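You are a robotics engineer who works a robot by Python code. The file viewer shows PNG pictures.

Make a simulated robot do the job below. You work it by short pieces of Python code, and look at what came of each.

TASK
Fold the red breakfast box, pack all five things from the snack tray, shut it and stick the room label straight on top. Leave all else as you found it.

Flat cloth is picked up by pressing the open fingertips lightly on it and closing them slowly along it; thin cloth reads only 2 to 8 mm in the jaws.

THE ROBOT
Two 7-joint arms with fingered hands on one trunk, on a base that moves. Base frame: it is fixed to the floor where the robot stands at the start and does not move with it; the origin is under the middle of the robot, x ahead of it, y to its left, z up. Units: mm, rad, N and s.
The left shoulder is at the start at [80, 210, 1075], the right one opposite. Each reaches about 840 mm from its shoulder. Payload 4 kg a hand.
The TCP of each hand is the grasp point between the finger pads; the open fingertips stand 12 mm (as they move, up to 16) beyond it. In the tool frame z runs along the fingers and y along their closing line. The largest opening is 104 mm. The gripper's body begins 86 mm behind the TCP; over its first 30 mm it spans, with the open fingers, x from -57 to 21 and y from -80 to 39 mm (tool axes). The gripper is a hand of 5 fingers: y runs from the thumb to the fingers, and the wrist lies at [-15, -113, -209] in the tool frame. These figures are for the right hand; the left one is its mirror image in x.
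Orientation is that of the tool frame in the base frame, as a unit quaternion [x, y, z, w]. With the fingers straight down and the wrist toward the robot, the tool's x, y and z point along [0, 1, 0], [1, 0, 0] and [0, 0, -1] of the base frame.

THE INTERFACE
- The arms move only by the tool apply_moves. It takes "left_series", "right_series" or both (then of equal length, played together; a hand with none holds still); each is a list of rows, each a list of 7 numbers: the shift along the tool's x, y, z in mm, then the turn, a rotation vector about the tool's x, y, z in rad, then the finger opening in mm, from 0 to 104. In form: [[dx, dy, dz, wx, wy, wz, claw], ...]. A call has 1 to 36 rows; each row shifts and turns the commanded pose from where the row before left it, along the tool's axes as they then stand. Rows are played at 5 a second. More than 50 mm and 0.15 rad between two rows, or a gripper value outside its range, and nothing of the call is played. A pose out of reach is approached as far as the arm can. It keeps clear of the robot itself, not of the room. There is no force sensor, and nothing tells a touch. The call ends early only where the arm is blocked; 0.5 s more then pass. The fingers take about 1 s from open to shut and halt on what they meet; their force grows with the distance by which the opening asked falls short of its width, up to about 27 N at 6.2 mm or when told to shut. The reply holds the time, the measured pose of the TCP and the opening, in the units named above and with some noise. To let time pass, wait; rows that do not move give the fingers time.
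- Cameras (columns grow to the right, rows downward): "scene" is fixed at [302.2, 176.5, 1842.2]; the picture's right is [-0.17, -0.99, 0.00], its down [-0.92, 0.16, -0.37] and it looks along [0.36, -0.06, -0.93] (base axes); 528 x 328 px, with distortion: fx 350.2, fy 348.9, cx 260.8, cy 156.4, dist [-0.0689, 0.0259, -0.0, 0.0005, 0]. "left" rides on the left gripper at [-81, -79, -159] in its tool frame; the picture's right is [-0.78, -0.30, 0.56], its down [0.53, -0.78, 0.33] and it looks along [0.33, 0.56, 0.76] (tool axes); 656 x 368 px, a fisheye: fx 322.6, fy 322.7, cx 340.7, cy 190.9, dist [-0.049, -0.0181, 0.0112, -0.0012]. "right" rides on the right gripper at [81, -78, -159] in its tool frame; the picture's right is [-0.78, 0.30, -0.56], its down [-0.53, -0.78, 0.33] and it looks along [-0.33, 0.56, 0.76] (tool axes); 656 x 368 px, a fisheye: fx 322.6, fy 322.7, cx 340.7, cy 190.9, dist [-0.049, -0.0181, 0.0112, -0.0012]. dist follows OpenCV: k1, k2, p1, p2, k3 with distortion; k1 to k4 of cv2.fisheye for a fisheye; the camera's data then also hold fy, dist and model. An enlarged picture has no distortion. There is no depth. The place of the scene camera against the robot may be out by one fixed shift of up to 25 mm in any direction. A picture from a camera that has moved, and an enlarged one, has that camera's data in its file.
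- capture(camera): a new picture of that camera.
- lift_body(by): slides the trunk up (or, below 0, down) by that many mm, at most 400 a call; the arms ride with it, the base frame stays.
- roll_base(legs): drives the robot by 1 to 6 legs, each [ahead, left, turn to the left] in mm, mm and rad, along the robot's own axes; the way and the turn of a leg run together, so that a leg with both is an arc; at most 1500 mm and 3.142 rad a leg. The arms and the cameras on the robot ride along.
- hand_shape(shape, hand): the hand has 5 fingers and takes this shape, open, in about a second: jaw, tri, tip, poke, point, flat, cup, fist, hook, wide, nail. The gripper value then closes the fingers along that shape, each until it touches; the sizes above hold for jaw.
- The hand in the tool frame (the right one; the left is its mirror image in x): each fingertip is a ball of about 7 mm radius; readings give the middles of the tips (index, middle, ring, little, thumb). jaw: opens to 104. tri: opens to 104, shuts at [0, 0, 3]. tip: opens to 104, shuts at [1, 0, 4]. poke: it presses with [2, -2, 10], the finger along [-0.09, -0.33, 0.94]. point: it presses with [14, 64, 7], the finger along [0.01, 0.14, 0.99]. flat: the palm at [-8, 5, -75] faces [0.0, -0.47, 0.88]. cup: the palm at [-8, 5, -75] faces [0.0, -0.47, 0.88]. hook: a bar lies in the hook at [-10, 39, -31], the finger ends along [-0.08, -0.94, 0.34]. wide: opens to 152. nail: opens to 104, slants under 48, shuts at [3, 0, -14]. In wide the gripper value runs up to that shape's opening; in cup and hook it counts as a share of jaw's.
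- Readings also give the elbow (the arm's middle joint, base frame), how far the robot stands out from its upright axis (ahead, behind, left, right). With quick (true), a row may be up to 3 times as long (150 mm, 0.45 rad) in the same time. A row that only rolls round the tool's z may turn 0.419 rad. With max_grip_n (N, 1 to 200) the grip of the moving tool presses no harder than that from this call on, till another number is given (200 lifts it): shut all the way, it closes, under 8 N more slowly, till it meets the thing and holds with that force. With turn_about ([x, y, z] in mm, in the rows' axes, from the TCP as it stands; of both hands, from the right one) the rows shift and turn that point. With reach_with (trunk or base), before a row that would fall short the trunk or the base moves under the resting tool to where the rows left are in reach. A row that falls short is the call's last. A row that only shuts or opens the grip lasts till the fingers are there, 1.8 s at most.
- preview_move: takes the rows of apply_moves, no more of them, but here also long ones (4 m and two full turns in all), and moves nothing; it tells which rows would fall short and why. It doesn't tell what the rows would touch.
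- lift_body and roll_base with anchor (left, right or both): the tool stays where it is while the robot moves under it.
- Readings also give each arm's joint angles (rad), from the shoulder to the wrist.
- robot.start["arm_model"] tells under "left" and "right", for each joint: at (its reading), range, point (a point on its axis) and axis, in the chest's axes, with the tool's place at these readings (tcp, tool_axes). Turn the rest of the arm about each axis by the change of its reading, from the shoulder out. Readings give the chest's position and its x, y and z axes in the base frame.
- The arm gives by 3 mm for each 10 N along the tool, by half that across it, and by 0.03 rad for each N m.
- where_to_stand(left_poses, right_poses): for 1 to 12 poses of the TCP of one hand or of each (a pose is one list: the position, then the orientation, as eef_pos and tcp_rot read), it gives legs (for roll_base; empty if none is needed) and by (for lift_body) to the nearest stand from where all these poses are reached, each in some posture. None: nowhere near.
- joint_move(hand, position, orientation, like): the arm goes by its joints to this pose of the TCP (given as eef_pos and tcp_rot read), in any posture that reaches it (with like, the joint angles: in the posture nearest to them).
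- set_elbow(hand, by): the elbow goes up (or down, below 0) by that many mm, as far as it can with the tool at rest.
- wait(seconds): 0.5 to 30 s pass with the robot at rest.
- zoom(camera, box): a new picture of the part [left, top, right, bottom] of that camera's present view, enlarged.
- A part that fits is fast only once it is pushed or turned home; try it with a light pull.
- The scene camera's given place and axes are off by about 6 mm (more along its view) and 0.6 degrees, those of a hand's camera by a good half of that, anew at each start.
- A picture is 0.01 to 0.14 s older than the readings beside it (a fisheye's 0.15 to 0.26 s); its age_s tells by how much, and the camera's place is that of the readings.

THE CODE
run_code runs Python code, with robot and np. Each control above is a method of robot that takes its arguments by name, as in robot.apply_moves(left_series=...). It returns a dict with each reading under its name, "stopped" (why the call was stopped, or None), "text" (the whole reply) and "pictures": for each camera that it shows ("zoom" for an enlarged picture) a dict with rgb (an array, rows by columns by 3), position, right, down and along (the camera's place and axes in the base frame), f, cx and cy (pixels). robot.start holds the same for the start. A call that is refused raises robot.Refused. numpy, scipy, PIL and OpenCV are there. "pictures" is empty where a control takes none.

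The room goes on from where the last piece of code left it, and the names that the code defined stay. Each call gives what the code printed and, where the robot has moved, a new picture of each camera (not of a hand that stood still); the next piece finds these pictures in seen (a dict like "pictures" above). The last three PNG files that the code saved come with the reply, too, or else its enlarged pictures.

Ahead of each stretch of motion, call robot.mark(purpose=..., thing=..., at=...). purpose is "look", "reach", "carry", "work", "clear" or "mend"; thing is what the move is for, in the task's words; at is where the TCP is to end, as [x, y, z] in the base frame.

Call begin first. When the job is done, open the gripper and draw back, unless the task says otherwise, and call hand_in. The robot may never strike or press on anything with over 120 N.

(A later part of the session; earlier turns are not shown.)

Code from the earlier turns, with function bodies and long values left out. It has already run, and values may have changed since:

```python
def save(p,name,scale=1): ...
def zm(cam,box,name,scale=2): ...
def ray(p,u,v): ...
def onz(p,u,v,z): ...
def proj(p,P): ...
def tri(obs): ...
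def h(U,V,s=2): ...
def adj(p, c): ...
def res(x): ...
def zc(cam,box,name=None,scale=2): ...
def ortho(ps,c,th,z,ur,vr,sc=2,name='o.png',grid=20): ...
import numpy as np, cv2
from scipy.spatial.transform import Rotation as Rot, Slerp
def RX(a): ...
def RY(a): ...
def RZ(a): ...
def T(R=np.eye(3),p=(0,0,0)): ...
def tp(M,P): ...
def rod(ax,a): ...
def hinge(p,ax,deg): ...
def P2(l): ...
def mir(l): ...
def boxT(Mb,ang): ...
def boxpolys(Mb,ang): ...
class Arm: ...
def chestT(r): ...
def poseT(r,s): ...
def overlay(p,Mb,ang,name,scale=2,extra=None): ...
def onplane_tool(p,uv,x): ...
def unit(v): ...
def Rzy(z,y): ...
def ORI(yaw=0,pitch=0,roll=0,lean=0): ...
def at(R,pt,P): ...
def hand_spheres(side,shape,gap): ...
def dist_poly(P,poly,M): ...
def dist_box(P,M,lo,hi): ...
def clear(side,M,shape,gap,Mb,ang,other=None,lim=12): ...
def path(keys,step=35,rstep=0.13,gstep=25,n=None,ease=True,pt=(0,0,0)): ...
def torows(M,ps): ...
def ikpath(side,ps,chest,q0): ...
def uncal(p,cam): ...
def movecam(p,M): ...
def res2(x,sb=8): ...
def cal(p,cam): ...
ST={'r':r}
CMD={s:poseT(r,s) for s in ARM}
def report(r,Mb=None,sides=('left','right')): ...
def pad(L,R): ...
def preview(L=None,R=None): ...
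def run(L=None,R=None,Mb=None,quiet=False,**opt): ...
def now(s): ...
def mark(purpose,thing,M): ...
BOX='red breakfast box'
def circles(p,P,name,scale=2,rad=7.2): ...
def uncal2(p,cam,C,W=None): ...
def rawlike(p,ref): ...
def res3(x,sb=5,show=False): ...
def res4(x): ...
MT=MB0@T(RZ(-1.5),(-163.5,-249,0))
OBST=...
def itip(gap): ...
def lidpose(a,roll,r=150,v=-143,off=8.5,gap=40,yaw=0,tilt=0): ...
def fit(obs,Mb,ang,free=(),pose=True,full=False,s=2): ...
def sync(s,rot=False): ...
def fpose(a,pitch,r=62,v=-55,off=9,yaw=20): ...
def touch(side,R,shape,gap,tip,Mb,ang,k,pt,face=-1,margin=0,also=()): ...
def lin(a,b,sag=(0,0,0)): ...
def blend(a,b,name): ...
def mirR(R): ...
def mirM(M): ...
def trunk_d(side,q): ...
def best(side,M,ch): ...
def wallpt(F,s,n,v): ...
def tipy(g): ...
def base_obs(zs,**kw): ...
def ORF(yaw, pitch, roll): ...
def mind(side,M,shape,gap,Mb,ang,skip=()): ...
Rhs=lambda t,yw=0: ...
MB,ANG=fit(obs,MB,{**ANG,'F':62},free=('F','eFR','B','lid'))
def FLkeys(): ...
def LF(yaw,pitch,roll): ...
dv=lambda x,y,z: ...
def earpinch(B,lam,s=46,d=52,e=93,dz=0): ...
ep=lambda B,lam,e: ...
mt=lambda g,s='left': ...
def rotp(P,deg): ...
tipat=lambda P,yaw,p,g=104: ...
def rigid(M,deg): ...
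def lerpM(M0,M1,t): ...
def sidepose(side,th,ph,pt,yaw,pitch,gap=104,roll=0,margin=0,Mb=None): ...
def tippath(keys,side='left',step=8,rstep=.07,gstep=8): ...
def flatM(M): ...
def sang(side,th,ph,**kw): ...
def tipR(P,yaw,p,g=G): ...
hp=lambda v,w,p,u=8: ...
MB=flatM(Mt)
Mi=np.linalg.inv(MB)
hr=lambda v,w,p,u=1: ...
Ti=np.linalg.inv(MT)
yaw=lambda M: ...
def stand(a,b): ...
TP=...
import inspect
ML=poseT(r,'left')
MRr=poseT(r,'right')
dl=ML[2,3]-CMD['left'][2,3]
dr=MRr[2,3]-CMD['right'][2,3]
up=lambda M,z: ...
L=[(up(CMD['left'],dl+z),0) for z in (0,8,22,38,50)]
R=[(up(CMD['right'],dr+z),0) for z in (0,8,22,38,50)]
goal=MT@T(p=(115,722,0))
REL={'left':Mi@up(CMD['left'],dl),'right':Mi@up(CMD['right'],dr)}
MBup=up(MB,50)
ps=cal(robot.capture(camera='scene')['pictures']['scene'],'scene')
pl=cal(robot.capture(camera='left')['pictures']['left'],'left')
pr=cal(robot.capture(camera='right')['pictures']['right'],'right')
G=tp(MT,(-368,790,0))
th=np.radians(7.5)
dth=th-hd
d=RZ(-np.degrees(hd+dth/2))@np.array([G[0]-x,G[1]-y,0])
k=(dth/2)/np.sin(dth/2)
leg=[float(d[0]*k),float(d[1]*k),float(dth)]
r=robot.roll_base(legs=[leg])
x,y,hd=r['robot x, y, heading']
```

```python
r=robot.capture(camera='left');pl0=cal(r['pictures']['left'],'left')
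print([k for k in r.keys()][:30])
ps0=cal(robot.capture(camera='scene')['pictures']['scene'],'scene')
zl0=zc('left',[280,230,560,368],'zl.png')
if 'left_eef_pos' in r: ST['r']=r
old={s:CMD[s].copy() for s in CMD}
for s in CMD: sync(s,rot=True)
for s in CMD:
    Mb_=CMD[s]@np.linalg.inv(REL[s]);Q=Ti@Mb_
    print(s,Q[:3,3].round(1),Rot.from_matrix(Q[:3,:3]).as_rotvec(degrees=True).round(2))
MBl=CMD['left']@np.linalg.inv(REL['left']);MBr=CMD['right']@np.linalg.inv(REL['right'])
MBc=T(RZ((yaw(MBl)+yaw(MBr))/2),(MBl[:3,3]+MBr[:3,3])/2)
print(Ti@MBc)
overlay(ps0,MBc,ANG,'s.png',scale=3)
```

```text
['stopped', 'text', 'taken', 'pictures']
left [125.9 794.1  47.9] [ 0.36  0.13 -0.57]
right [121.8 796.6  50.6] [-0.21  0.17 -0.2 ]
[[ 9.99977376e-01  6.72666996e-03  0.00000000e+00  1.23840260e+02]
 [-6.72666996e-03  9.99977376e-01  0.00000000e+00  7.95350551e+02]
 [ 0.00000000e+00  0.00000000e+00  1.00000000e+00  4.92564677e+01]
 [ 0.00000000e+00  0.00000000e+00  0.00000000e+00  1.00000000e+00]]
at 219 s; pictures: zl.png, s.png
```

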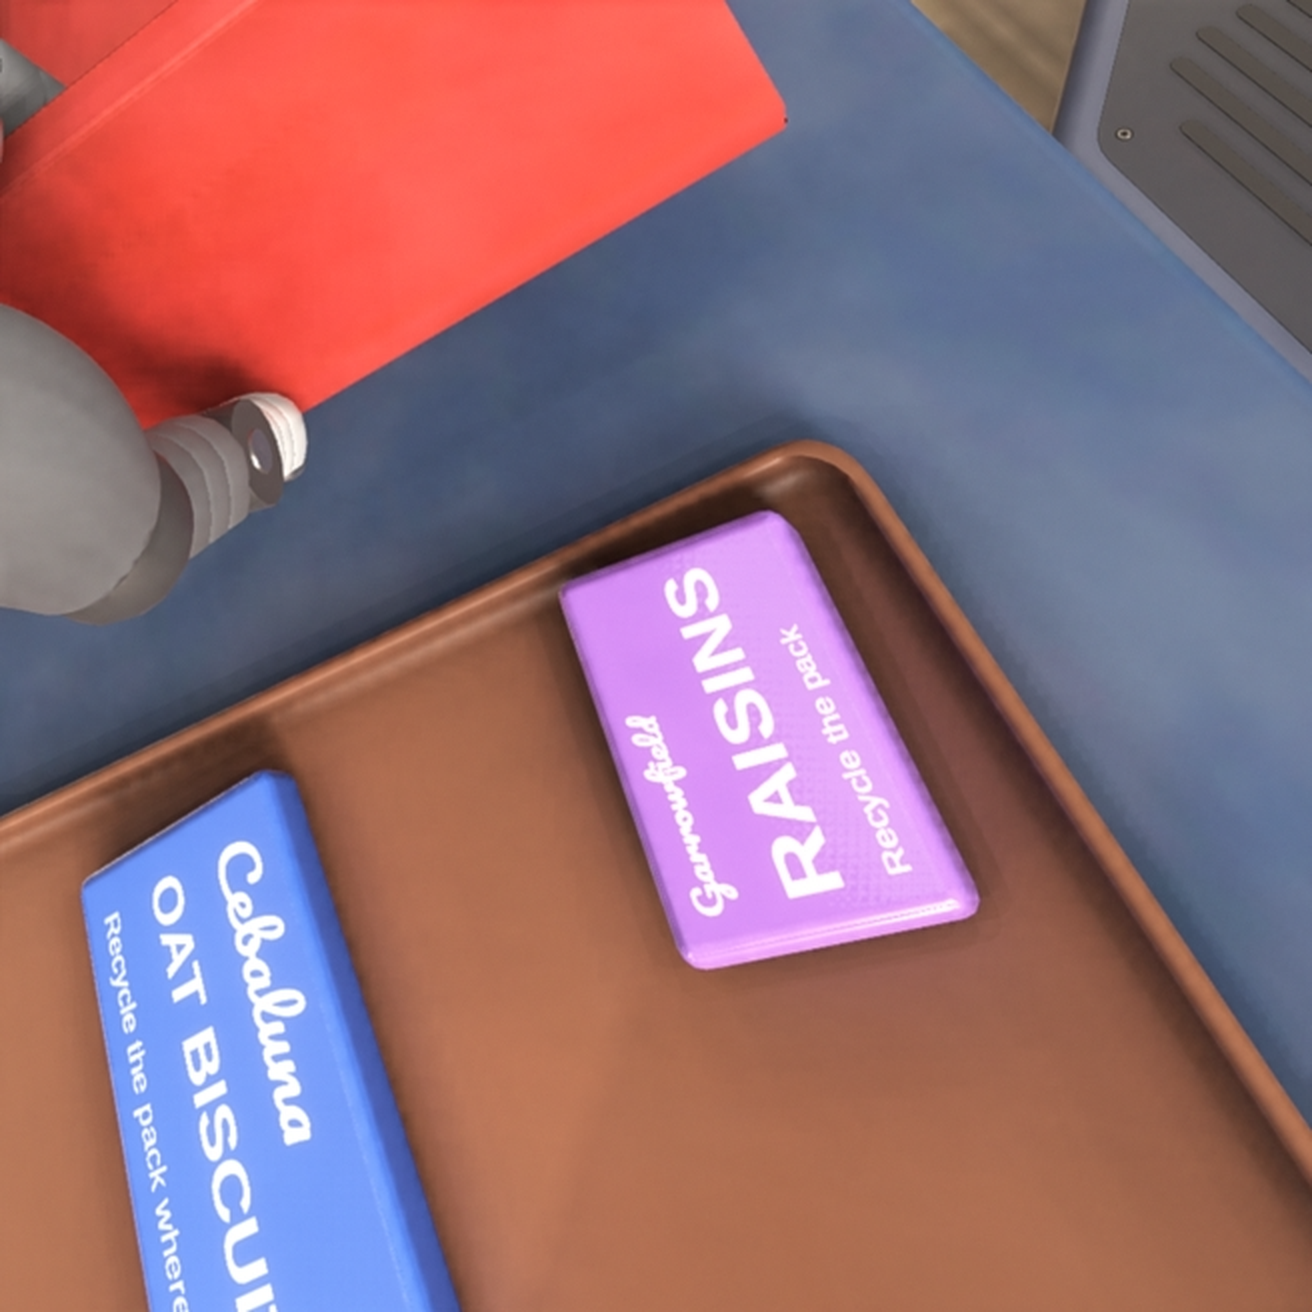

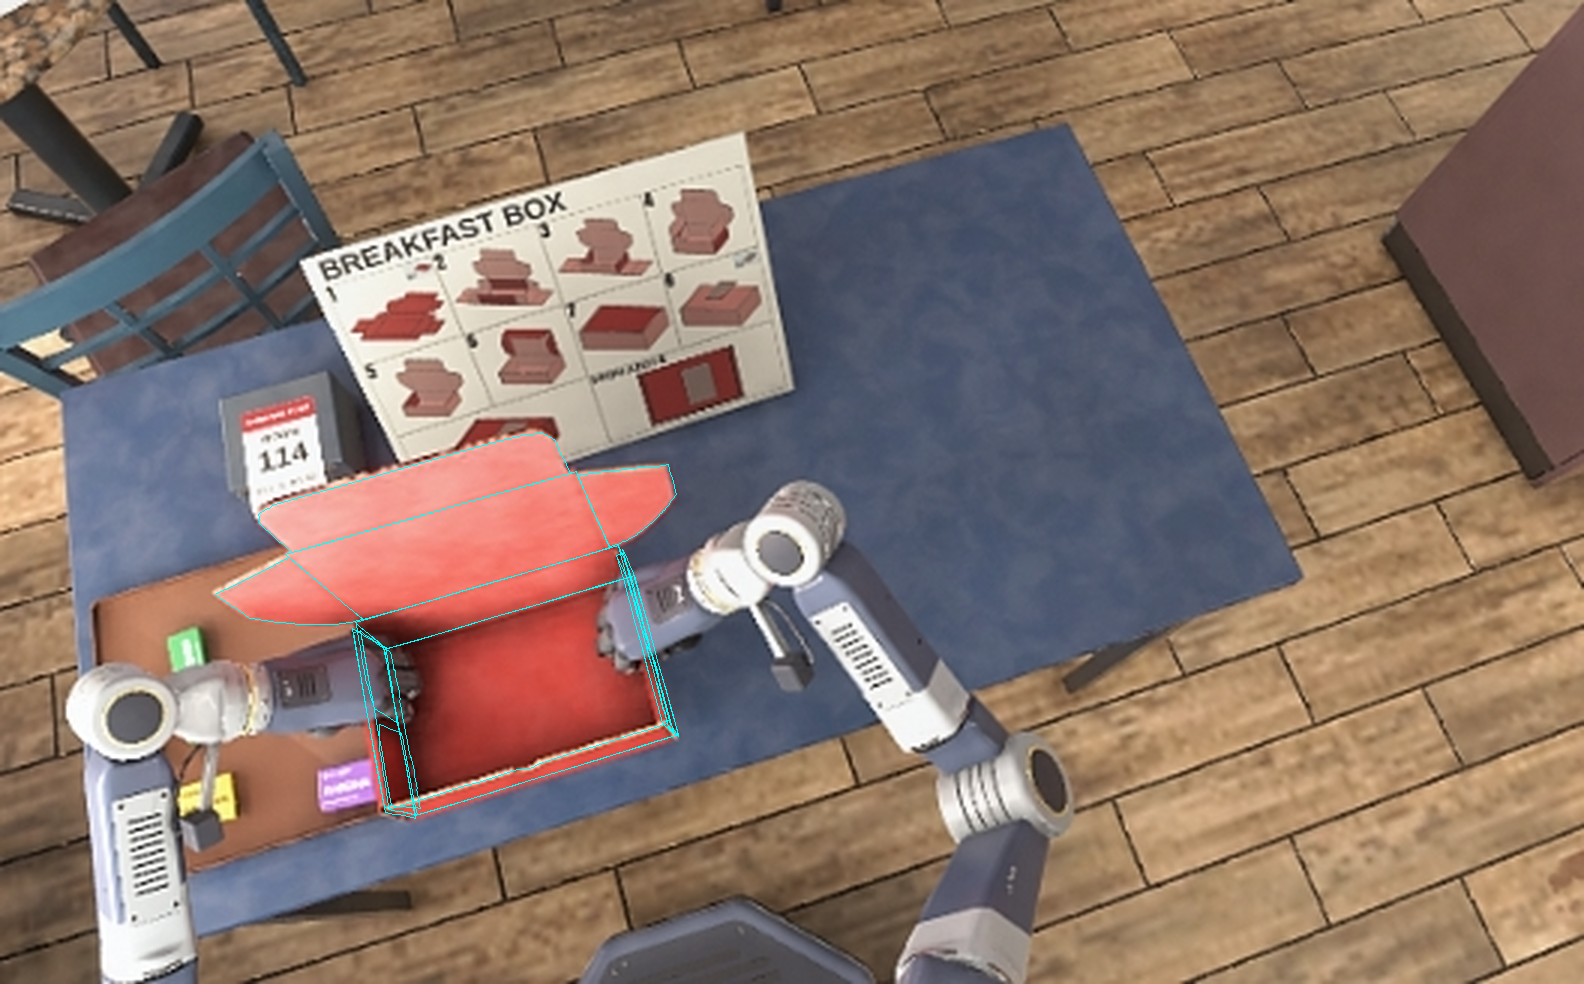

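```python
ch=chestT(ST['r'])
Rsl=Rzy((0,-1,0),(1,0,0));Rsr=Rzy((0,1,0),(1,0,0))
for a0,b0 in ((115,722),(135,722),(150,722),(135,750),(150,750)):
    Mb=MT@T(p=(a0,b0,0))
    o={}
    o['pk0']=best('left',Mb@T(ORI(0,0),(0,-60,15)),ch)
    o['pk0hi']=best('left',Mb@T(ORI(0,0),(0,-60,130)),ch)
    o['pk90']=best('left',Mb@T(ORI(-90,0),(0,40,15)),ch)
    o['fl1']=best('left',Mb@T(Rsl,(165,165,160)),ch)
    o['fl2']=best('left',Mb@T(Rsl,(95,60,160)),ch)
    o['fr1']=best('right',Mb@T(Rsr,(165,-165,160)),ch)
    o['fr2']=best('right',Mb@T(Rsr,(95,-60,160)),ch)
    for p in (45,60,74): o['lab%d'%p]=best('left',Mb@T(ORI(0,p),(-45,0,112)),ch)
    print(a0,b0,o)
for k,M in TP.items(): print(k,best('left',MT@M,ch),M[:3,3])
```

```text
115 722 {'pk0': '0.56', 'pk0hi': '0.41', 'pk90': '0.82', 'fl1': '1.04', 'fl2': '1.02', 'fr1': '0.76', 'fr2': '1.05', 'lab45': 'body', 'lab60': 'body', 'lab74': 'body'}
135 722 {'pk0': '0.58', 'pk0hi': '0.43', 'pk90': '0.81', 'fl1': '1.02', 'fl2': '1.11', 'fr1': '0.74', 'fr2': '1.04', 'lab45': '0.64', 'lab60': 'body', 'lab74': '0.86'}
150 722 {'pk0': '0.59', 'pk0hi': '0.45', 'pk90': '0.80', 'fl1': '0.93', 'fl2': '1.17', 'fr1': '0.64', 'fr2': '1.04', 'lab45': '0.67', 'lab60': '0.76', 'lab74': '0.88'}
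135 750 {'pk0': '0.58', 'pk0hi': '0.43', 'pk90': '0.79', 'fl1': '0.95', 'fl2': '1.11', 'fr1': '0.81', 'fr2': '1.10', 'lab45': '0.55', 'lab60': 'body', 'lab74': '0.81'}
150 750 {'pk0': '0.60', 'pk0hi': '0.45', 'pk90': '0.78', 'fl1': '0.89', 'fl2': '1.14', 'fr1': '0.72', 'fr2': '1.09', 'lab45': '0.58', 'lab60': '0.68', 'lab74': '0.83'}
fruit 0.31 [ 200. 1181.   16.]
gran 0.28 [ 235. 1125.   16.]
bisc 0.78 [ 204. 1008.   16.]
wipe 0.54 [ 122. 1124.   14.]
rais 0.49 [ 98. 985.  22.]
label 1.12 [392. 972.  75.]
at 219 s; pictures: none, as the robot has not moved
```

```python
G=tp(MT,(145,722,0));d=G-MBc[:3,3];print(d)
prof=[(.12,0),(.38,.04),(.68,.16),(.9,.42),(1,.72),(1,.92),(1,1.015)]
sh=lambda M,f,g:T(p=(d[0]*f,d[1]*f,d[2]*g))@M
L=[(sh(CMD['left'],f,g),0) for f,g in prof];R=[(sh(CMD['right'],f,g),0) for f,g in prof]
preview(L=L,R=R)
mark('carry',BOX,L[-1][0])
MB=T(MBc[:3,:3],G);Mi=np.linalg.inv(MB)
r=run(L=L,R=R,Mb=MB)
mark('clear',BOX,CMD['left']@T(p=(0,0,-14)))
L=[(CMD['left'],22),(dv(0,0,4)@CMD['left'],34),(dv(-1,0,14)@CMD['left'],36)]
R=[(CMD['right'],22),(dv(0,0,4)@CMD['right'],34),(dv(0,0,14)@CMD['right'],36)]
print(np.round(Mi@L[-1][0],2),np.round(Mi@R[-1][0],2))
```

```text
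[ 30.65996131 -69.91426632 -49.25646767]
7 rows: every row is in reach
left fingertips at the last pose, as now bent (base frame): [[534.0, 428.0, 790.0], [551.0, 429.0, 792.0], [566.0, 430.0, 796.0], [583.0, 429.0, 809.0], [537.0, 446.0, 788.0]]
right fingertips at the last pose, as now bent (base frame): [[544.0, 201.0, 794.0], [560.0, 203.0, 794.0], [577.0, 205.0, 797.0], [593.0, 207.0, 809.0], [553.0, 181.0, 791.0]]
left tcp [ 18.2 121.9  14.7] err [-0.4  0.4  1.4] [-0.    -0.    -0.002] gap 2.6 q [ 0.47  0.9  -0.83  1.24  1.4  -1.53 -1.11]
    tips tool [[-5.7, 7.3, 3.9], [11.4, 7.9, 2.4], [26.6, 8.8, -0.5], [43.5, 15.1, -13.0], [0.3, -11.7, 3.3]] 
    tips [[12.5, 114.1, 12.1], [29.6, 113.7, 13.6], [44.8, 113.2, 16.6], [61.7, 109.0, 30.0], [18.6, 132.9, 9.5]]
right tcp [  -1.9 -123.9   15.4] err [-1.2 -1.1  0.4] [-0.008 -0.006  0.008] gap 11.6 q [ 0.73  0.93 -0.9   1.25  1.52 -1.67 -1.28]
    tips tool [[6.0, 12.7, 3.1], [-10.9, 11.8, 3.2], [-27.1, 13.0, 0.2], [-43.1, 14.4, -12.4], [0.1, -8.6, 1.2]] 
    tips [[-8.0, -110.9, 14.4], [8.9, -111.6, 14.2], [25.1, -110.7, 17.4], [41.1, -111.2, 30.1], [-1.9, -132.2, 12.8]]
t 220.9 stopped None chest [31.2, 304.9, 1076.4]
[[  1.    -0.    -0.    17.64]
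 [ -0.    -0.99  -0.17 121.56]
 [ -0.     0.17  -0.99  27.3 ]
 [  0.     0.     0.     1.  ]] [[  -1.     -0.     -0.     -0.64]
 [  -0.      0.99    0.17 -122.75]
 [   0.      0.17   -0.99   29.  ]
 [   0.      0.      0.      1.  ]]
at 221 s; pictures: scene, right, left
```

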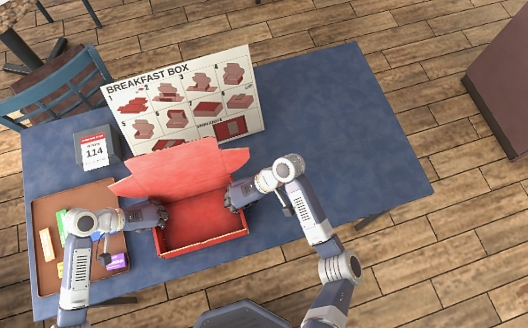

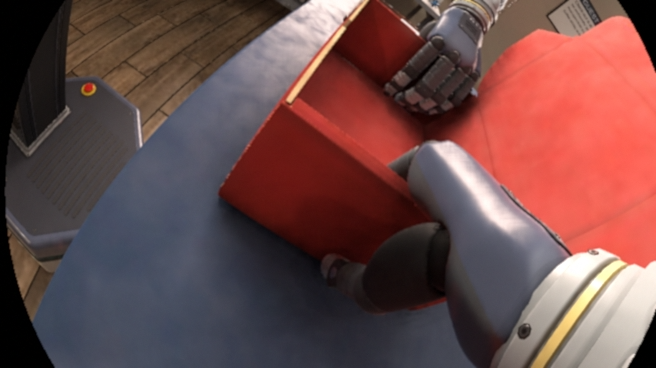

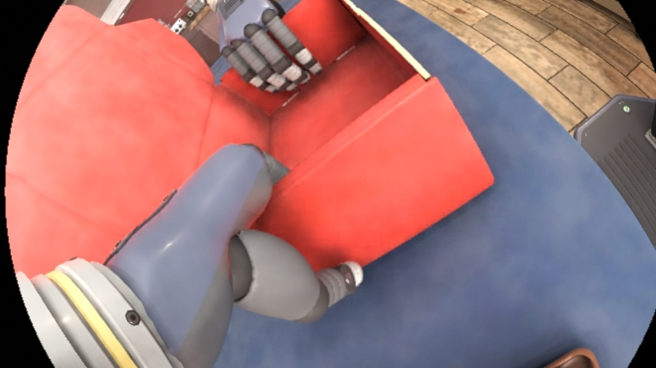

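```python
r=run(L=L,R=R,Mb=MB,max_grip_n=200)
ps=cal(robot.capture(camera='scene')['pictures']['scene'],'scene')
zl=zc('left',[220,0,400,150],'zl.png')
zr=zc('right',[300,0,500,160],'zr.png')
zs=zc('scene',[95,125,265,275],'zs.png')
```

```text
left tcp [ 15.9 121.8  26.8] err [-1.7  0.3 -0.5] [0. 0. 0.] gap 37.4 q [ 0.47  0.91 -0.82  1.26  1.41 -1.55 -1.08]
    tips tool [[-6.0, 25.4, 4.2], [10.2, 25.1, 4.0], [27.6, 25.7, 0.0], [42.6, 27.6, -12.0], [-0.1, -28.2, 2.2]] 
    tips [[9.8, 96.1, 26.9], [26.0, 96.4, 27.0], [43.4, 96.4, 31.0], [58.4, 96.5, 43.2], [15.9, 149.3, 19.9]]
right tcp [  -2.6 -124.7   27.7] err [-1.9 -2.  -1.3] [-0.002  0.     0.   ] gap 36.5 q [ 0.74  0.95 -0.9   1.26  1.55 -1.68 -1.25]
    tips tool [[5.7, 24.3, 4.1], [-11.3, 25.1, 3.4], [-26.8, 25.4, 0.0], [-41.9, 27.9, -12.7], [0.1, -26.4, 3.6]] 
    tips [[-8.3, -100.1, 27.8], [8.7, -99.4, 28.5], [24.2, -99.6, 31.9], [39.3, -99.2, 44.8], [-2.6, -150.1, 19.7]]
t 222.8 stopped None chest [33.1, 304.0, 1077.6]
at 223 s; pictures: scene, right, left, zl.png, zr.png, zs.png
```

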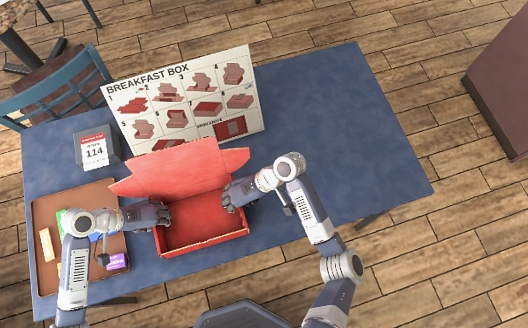

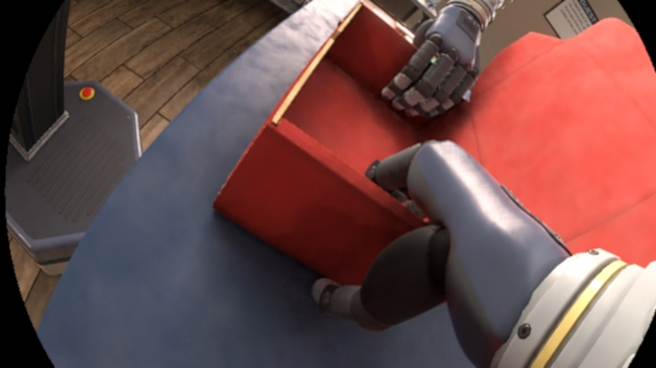

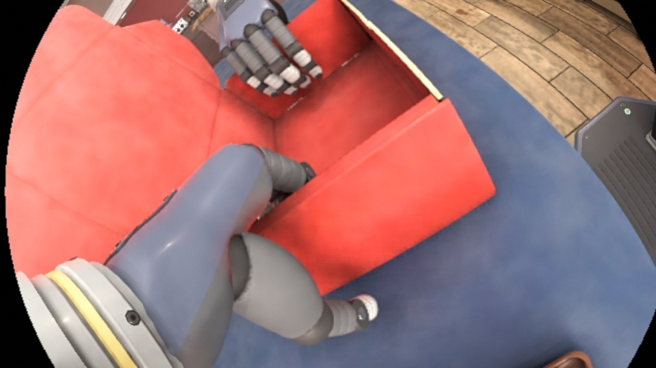

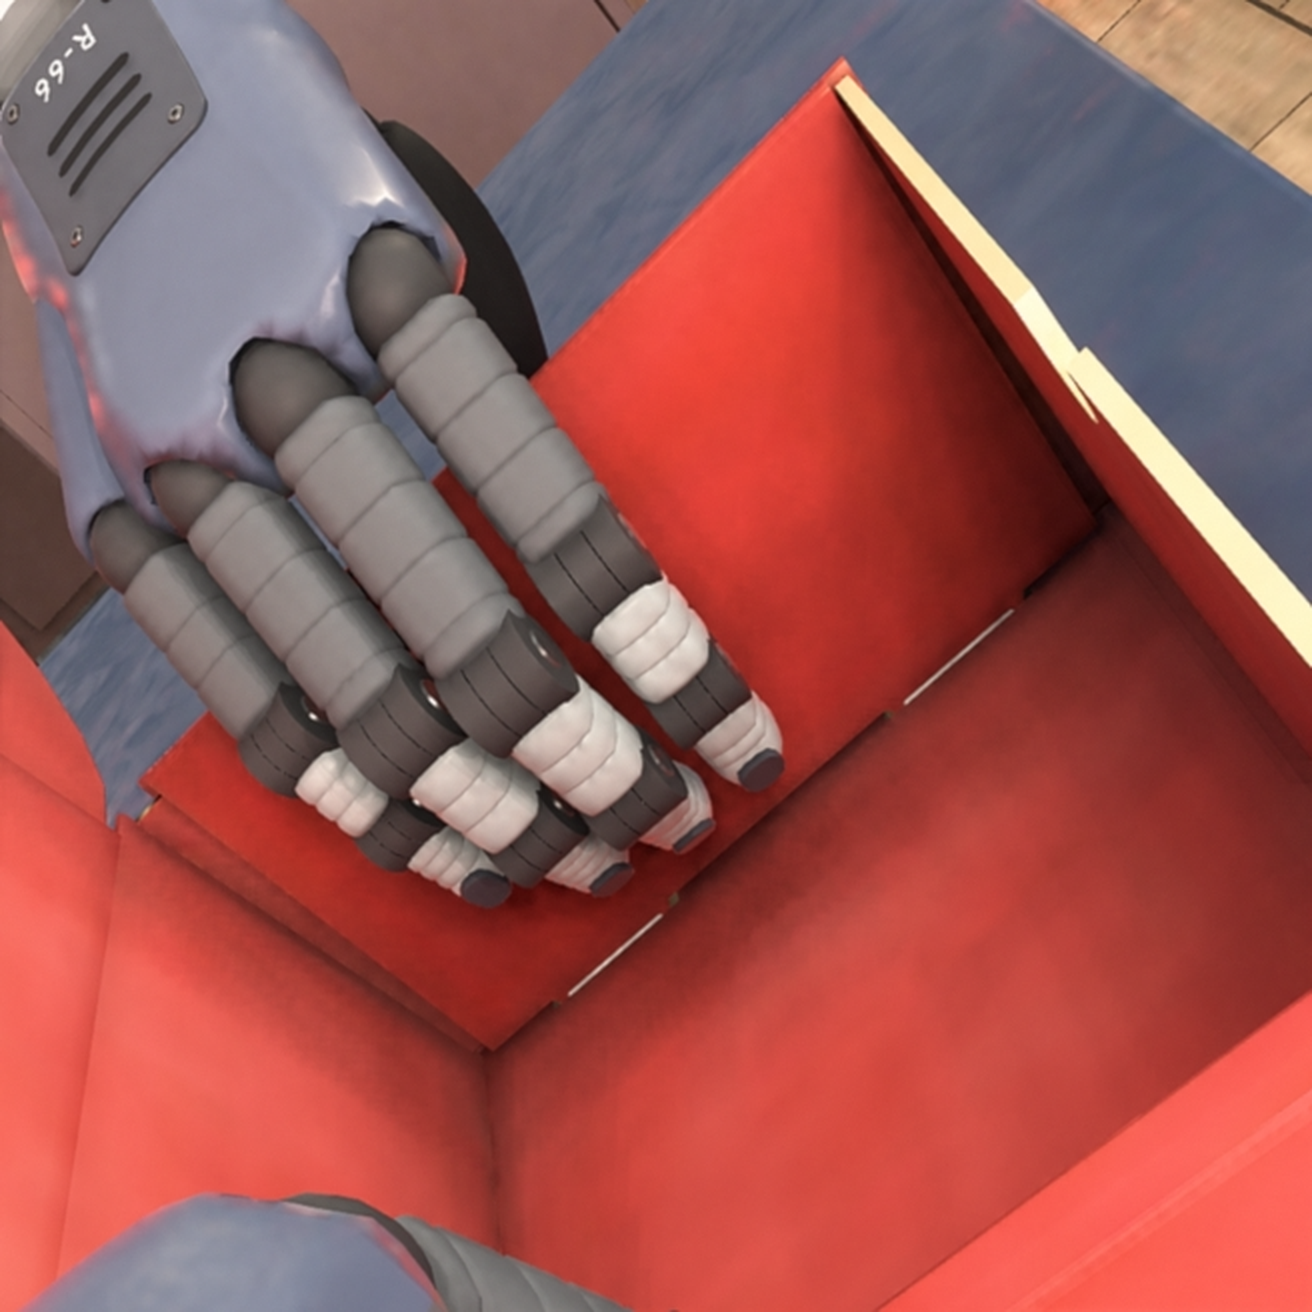

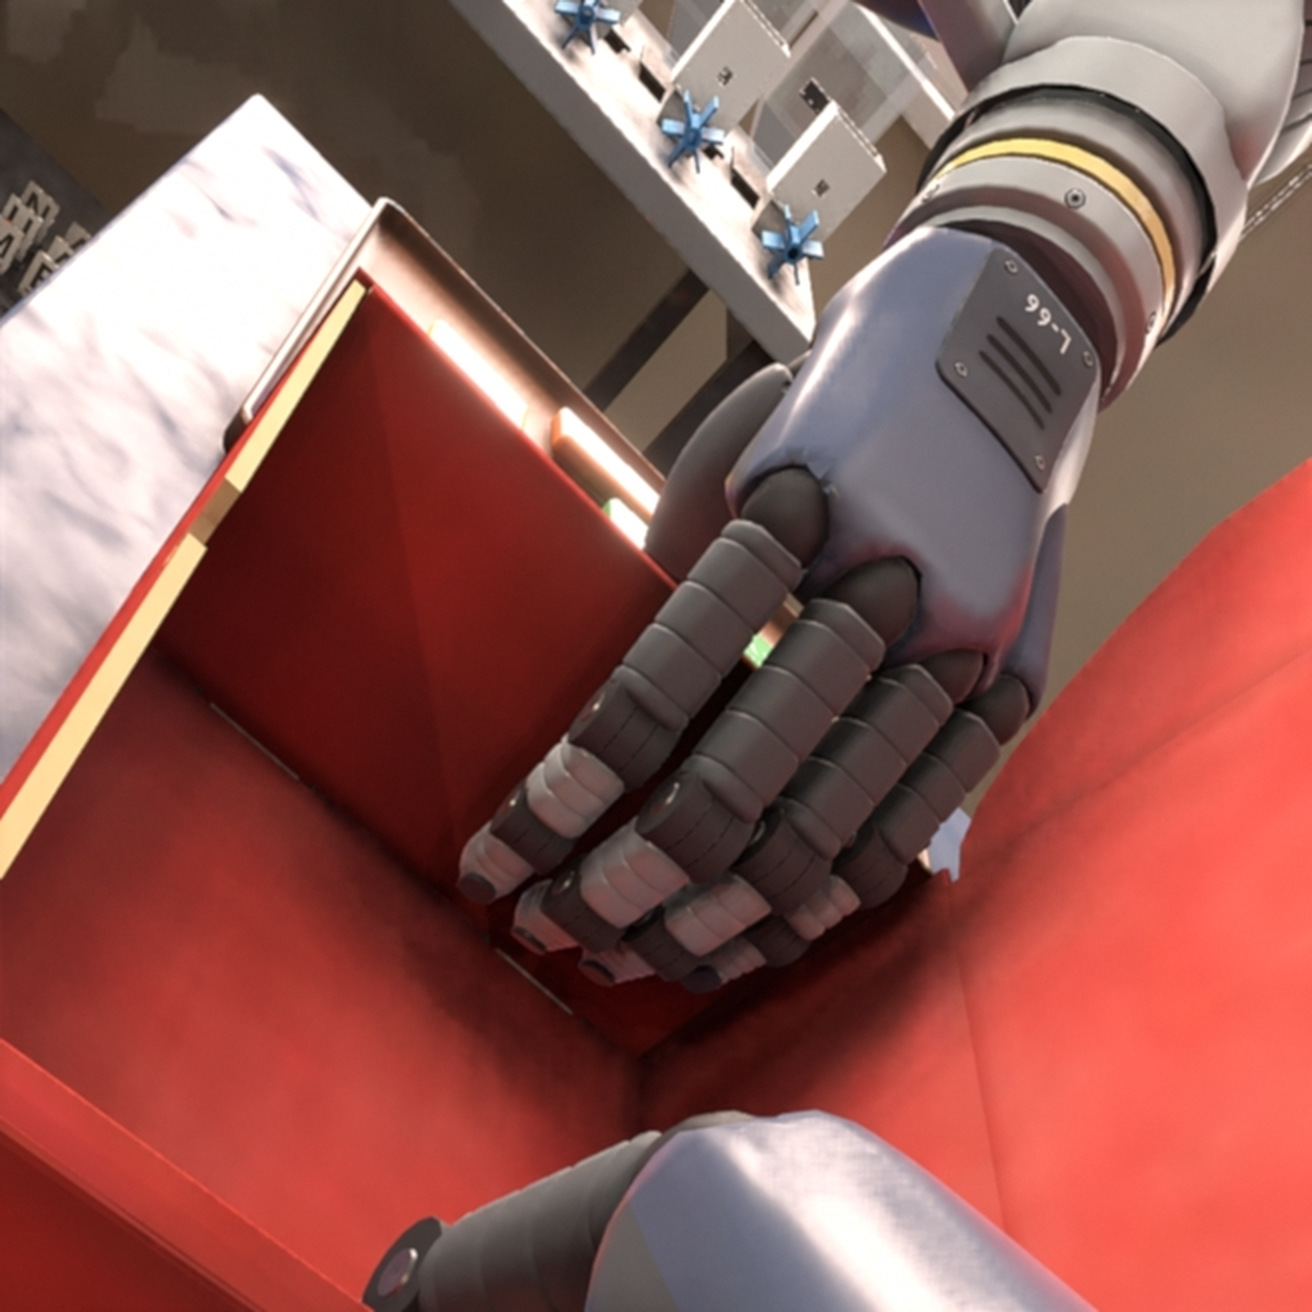

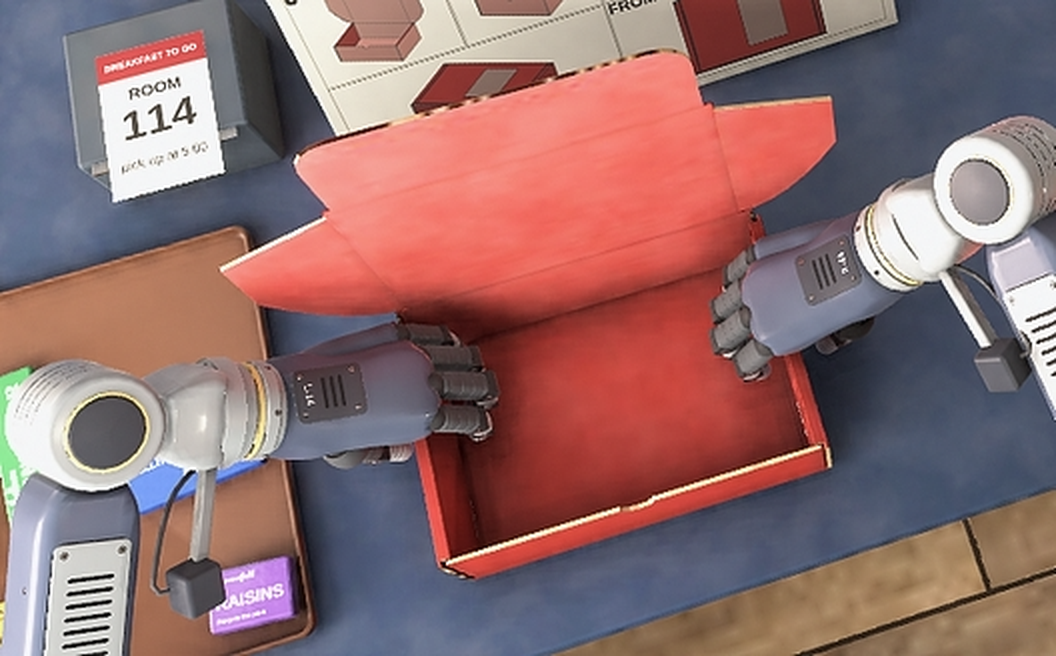

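```python
obs=base_obs(zs,FL=(443,567),FR=(827,446),nL=(620,509),nR=(652,499),dL1=(220,269),dR1=(831,97),dR2=(836,141),lidL=(331,217),lidR=(712,104))
MB2,ANG2=fit(obs,MB,ANG,free=('B','F'))
print(Ti@MB2)
print(OBST if len(str(OBST))<1500 else type(OBST))
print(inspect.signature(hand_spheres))
print(clear('left',CMD['left'],'jaw',36,MB2,ANG2))
overlay(zs,MB2,ANG2,'zs.png')
zt=zc('scene',[20,190,140,300],'zt.png')
```

```text
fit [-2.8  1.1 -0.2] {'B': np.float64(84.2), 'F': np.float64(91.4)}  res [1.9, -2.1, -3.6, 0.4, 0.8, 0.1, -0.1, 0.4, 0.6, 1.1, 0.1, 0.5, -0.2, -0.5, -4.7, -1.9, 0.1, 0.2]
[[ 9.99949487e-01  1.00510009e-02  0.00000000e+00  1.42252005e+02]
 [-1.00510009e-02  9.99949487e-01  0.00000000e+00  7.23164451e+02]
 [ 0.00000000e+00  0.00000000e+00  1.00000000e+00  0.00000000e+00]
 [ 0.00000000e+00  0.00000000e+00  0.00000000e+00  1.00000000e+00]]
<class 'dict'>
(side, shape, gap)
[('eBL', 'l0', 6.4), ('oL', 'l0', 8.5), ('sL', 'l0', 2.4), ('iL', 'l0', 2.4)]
at 223 s; pictures: zs.png, zt.png
```

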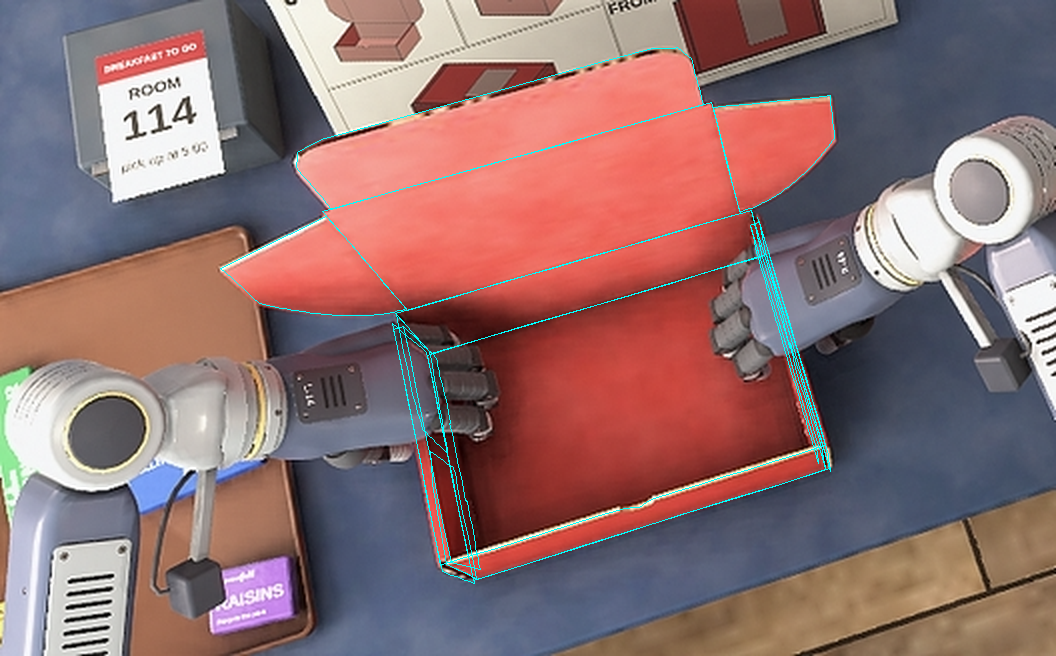

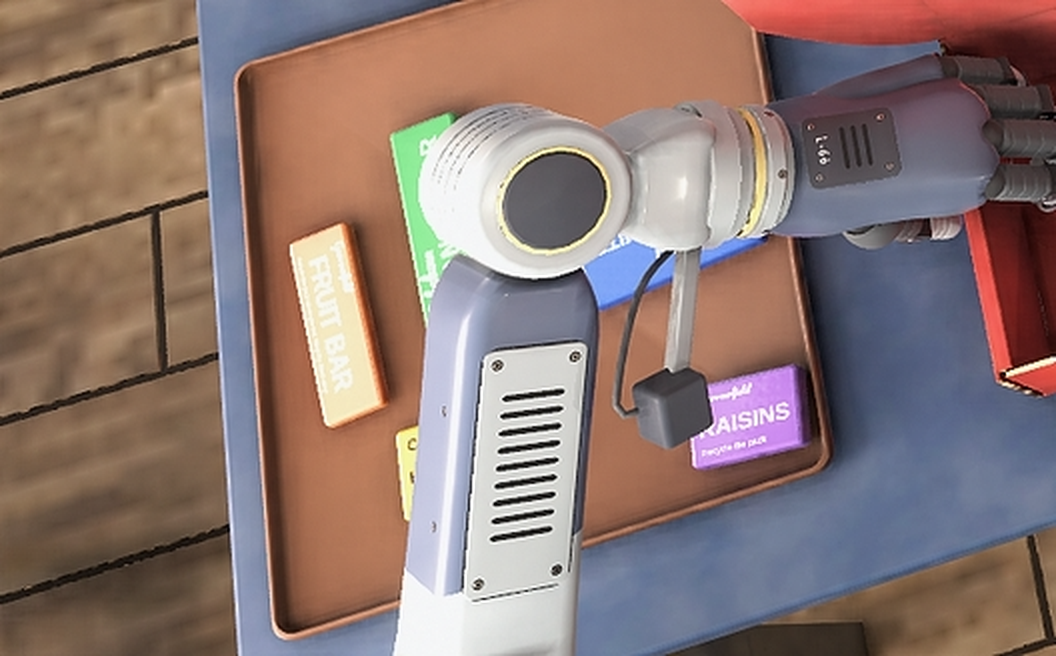

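```python
MB=MB2;Mi=np.linalg.inv(MB);ANG=dict(ANG2);ANG['F']=90.5
print({k:(type(v),) for k,v in OBST.items()})
# raisins by triangulation
for a,b in (((775,517),(797,366)),((573,598),(700,387)),((965,897),(698,466))):
    pass
for nm,a,b in (('FR',(775,518),(802,441)),('BR',(572,598),(794,366)),('FL',(965,897),(698,465))):
    X,e=tri([(zl0,*h(*a)),(zt,*h(*b))]);print(nm,tp(Ti,X).round(1),e)
X,e=tri([(zl0,*h(275,775)),(zt,*h(768,236))]);print('bisc',tp(Ti,X).round(1),e)
cl=Mi@CMD['left'];cr=Mi@CMD['right']
keysL=[now('left'),(MB@T(cl[:3,:3],(8,122,75)),36),(MB@T(cl[:3,:3],(0,130,112)),36),(MB@T(ORI(-89,8),(0,200,128)),42),(MB@T(ORI(-87,4),(25,300,115)),50),(MT@T(ORI(-85.5,0),(225,1120,85)),56)]
keysR=[now('right'),(MB@T(cr[:3,:3],(-5,-123,75)),36),(MB@T(cr[:3,:3],(-8,-132,112)),36),(MB@T(Rot.from_matrix([cr[:3,:3],Rsr]).mean([.7,.3]).as_matrix(),(-5,-205,140)),45),(MB@T(Rot.from_matrix([cr[:3,:3],Rsr]).mean([.3,.7]).as_matrix(),(55,-255,155)),60),(MB@T(Rsr,(150,-240,160)),70)]
L=path(keysL,step=40);R=path(keysR,step=40)
print(len(L),len(R))
for s,X in (('left',L),('right',R)):
    for M,g in X: print(s,tp(Mi,M[:3,3]).round(0),round(g),clear(s,M,'jaw',g,MB,ANG,lim=14))
preview(L=L,R=R)
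```

```text
{'table': (<class 'tuple'>,), 'leg': (<class 'tuple'>,), 'card': (<class 'tuple'>,), 'cardfoot': (<class 'tuple'>,)}
FR [ 77.7 964.6  13.9] [1.2, 1.2]
BR [114.6 962.5  14.1] [1.0, 1.0]
FL [  82.1 1016.    12.3] [0.9, 0.9]
bisc [185.4 966.8   8.8] [1.8, 1.8]
11 19
left [ 15. 121.  46.] 36 [('eBL', 'l1', 12.2), ('oL', 'ttip', 11.5), ('sL', 'l1', 8.3), ('iL', 'l1', 8.3)]
left [  6. 123.  83.] 36 [('oL', 'ttip', 13.0), ('sL', 'itip', 13.0), ('iL', 'itip', 13.0)]
left [ -1. 133. 115.] 37 []
left [ -2. 169. 125.] 40 []
left [  2. 211. 128.] 43 []
left [  9. 248. 124.] 46 []
left [ 20. 284. 118.] 49 []
left [ 32. 319. 111.] 51 []
left [ 48. 351. 102.] 53 []
left [ 68. 383.  91.] 55 []
left [ 79. 398.  85.] 56 []
right [  -1. -123.   48.] 36 [('eBR', 'l1', 10.6), ('oR', 'l1', 13.1), ('sR', 'l1', 7.0), ('iR', 'l1', 7.0)]
right [  -6. -124.   88.] 36 [('sR', 'itip', 12.0), ('iR', 'itip', 12.0)]
right [  -8. -137.  117.] 37 []
right [  -9. -159.  128.] 39 []
right [  -8. -184.  135.] 42 []
right [  -6. -203.  139.] 45 []
right [  -2. -212.  142.] 46 []
right [   2. -220.  145.] 48 []
right [   6. -228.  147.] 50 []
right [  11. -235.  148.] 51 []
right [  18. -241.  150.] 53 []
right [  25. -246.  151.] 55 []
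right [  33. -250.  152.] 57 []
right [  43. -253.  154.] 58 []
right [  55. -255.  155.] 60 []
right [  74. -254.  157.] 63 []
right [ 101. -250.  158.] 66 []
right [ 133. -244.  159.] 69 []
right [ 150. -240.  160.] 70 []
19 rows: every row is in reach
left fingertips at the last pose, as now bent (base frame): [[561.0, 692.0, 861.0], [578.0, 696.0, 861.0], [594.0, 699.0, 865.0], [610.0, 700.0, 877.0], [556.0, 745.0, 862.0]]
right fingertips at the last pose, as now bent (base frame): [[736.0, 100.0, 946.0], [737.0, 100.0, 929.0], [738.0, 96.0, 913.0], [742.0, 85.0, 898.0], [686.0, 93.0, 940.0]]
at 223 s; pictures: scene
```

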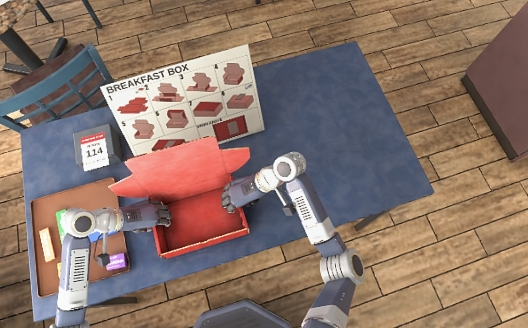

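```python
L=path(keysL,step=40,n=16);R=path(keysR,step=40,rstep=0.142)
print(len(L),len(R))
mark('reach','granola bar',MT@T(p=(235,1125,12)))
r=run(L=L,R=R,Mb=MT)
pl1=cal(robot.capture(camera='left')['pictures']['left'],'left')
save(pl1,'l.png',2)
zt=zc('scene',[20,180,140,300],'zt.png')
```

```text
16 18
left tcp [ 223.5 1120.5   83.8] err [-1.5  0.5 -1.2] [-0.004 -0.002 -0.003] gap 55.1 q [ 0.7   1.36 -0.85  0.62  1.52 -1.82 -1.56]
    tips tool [[-6.5, 35.6, 4.0], [11.0, 35.1, 4.7], [28.1, 37.1, -0.1], [43.5, 38.0, -12.2], [-0.9, -36.2, 2.6]] 
    tips [[219.7, 1084.5, 79.9], [237.1, 1086.3, 79.3], [254.3, 1085.6, 84.1], [269.7, 1085.9, 96.2], [219.9, 1156.5, 81.0]]
right tcp [289.1 480.8 158.7] err [-0.7 -0.9 -1.3] [-0.003  0.001  0.001] gap 68.3 q [ 0.74  1.05 -0.6   0.59  2.09 -1.35 -0.02]
    tips tool [[5.5, 42.5, 4.3], [-11.2, 42.6, 4.4], [-27.7, 41.0, -0.4], [-41.8, 44.2, -13.1], [0.0, -42.2, 3.6]] 
    tips [[331.7, 484.7, 164.1], [331.7, 484.8, 147.4], [330.1, 479.9, 131.0], [333.1, 467.2, 116.9], [246.9, 484.8, 158.7]]
t 227.5 stopped None chest [33.5, 304.3, 1077.5]
at 227 s; pictures: scene, right, left, l.png, zt.png
```

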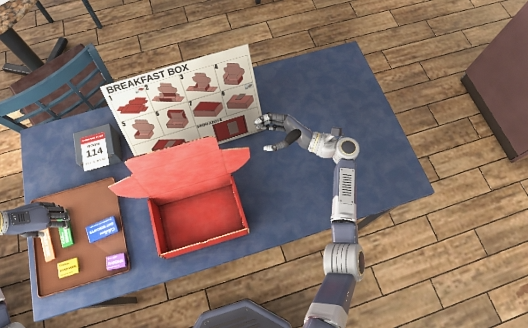

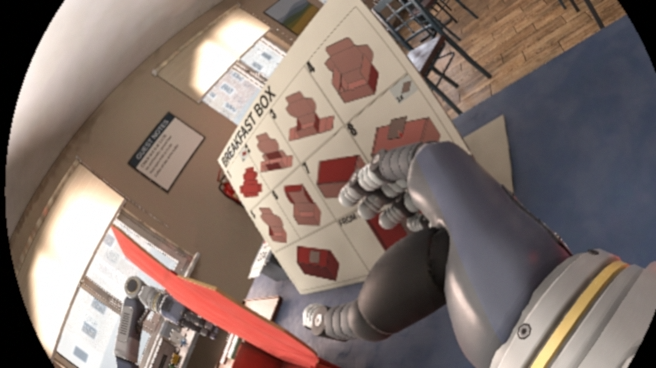

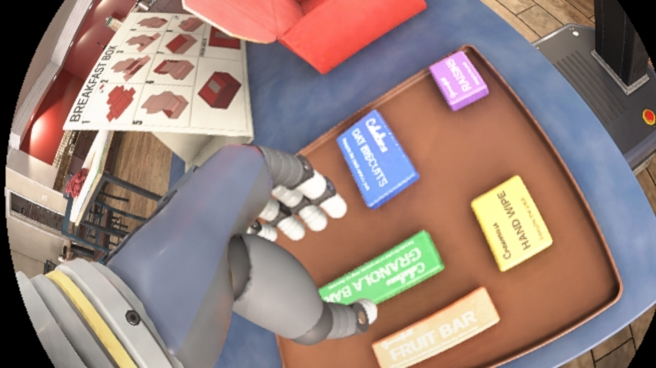

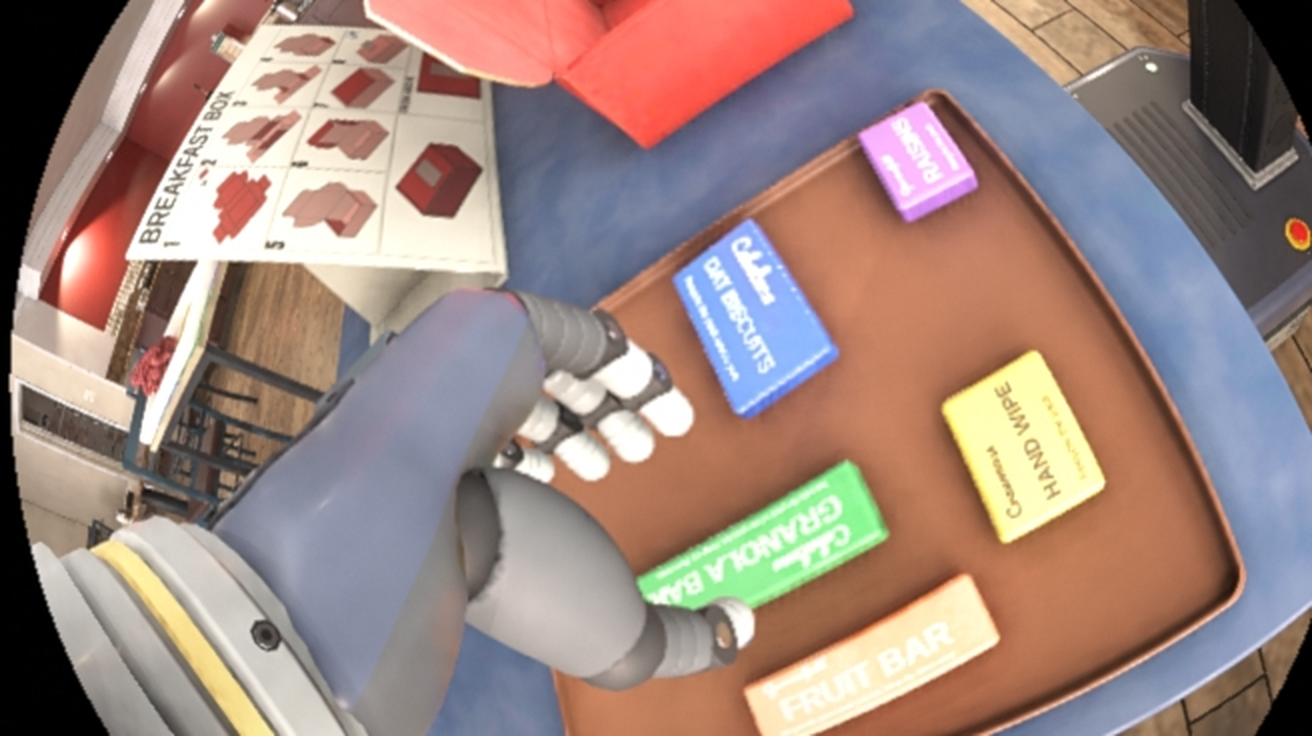

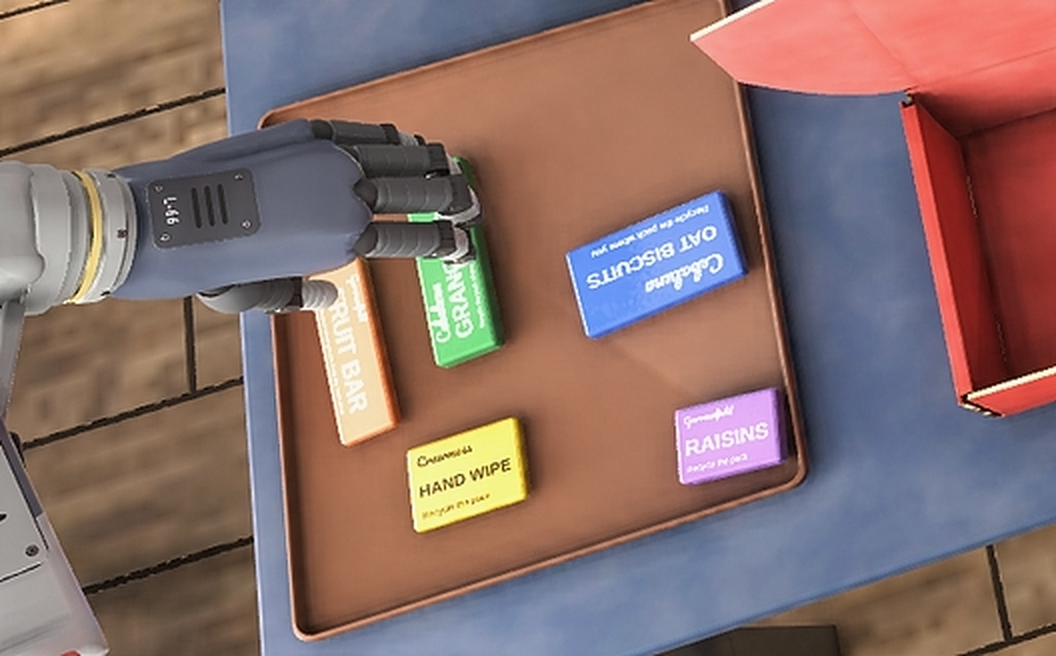

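```python
z1=zc('left',[325,35,505,215],'z1.png')
z2=zc('left',[350,165,570,368],'z2.png')
z3=zc('right',[270,110,460,310],'z3.png')
```

```text
at 227 s; pictures: z1.png, z2.png, z3.png
```

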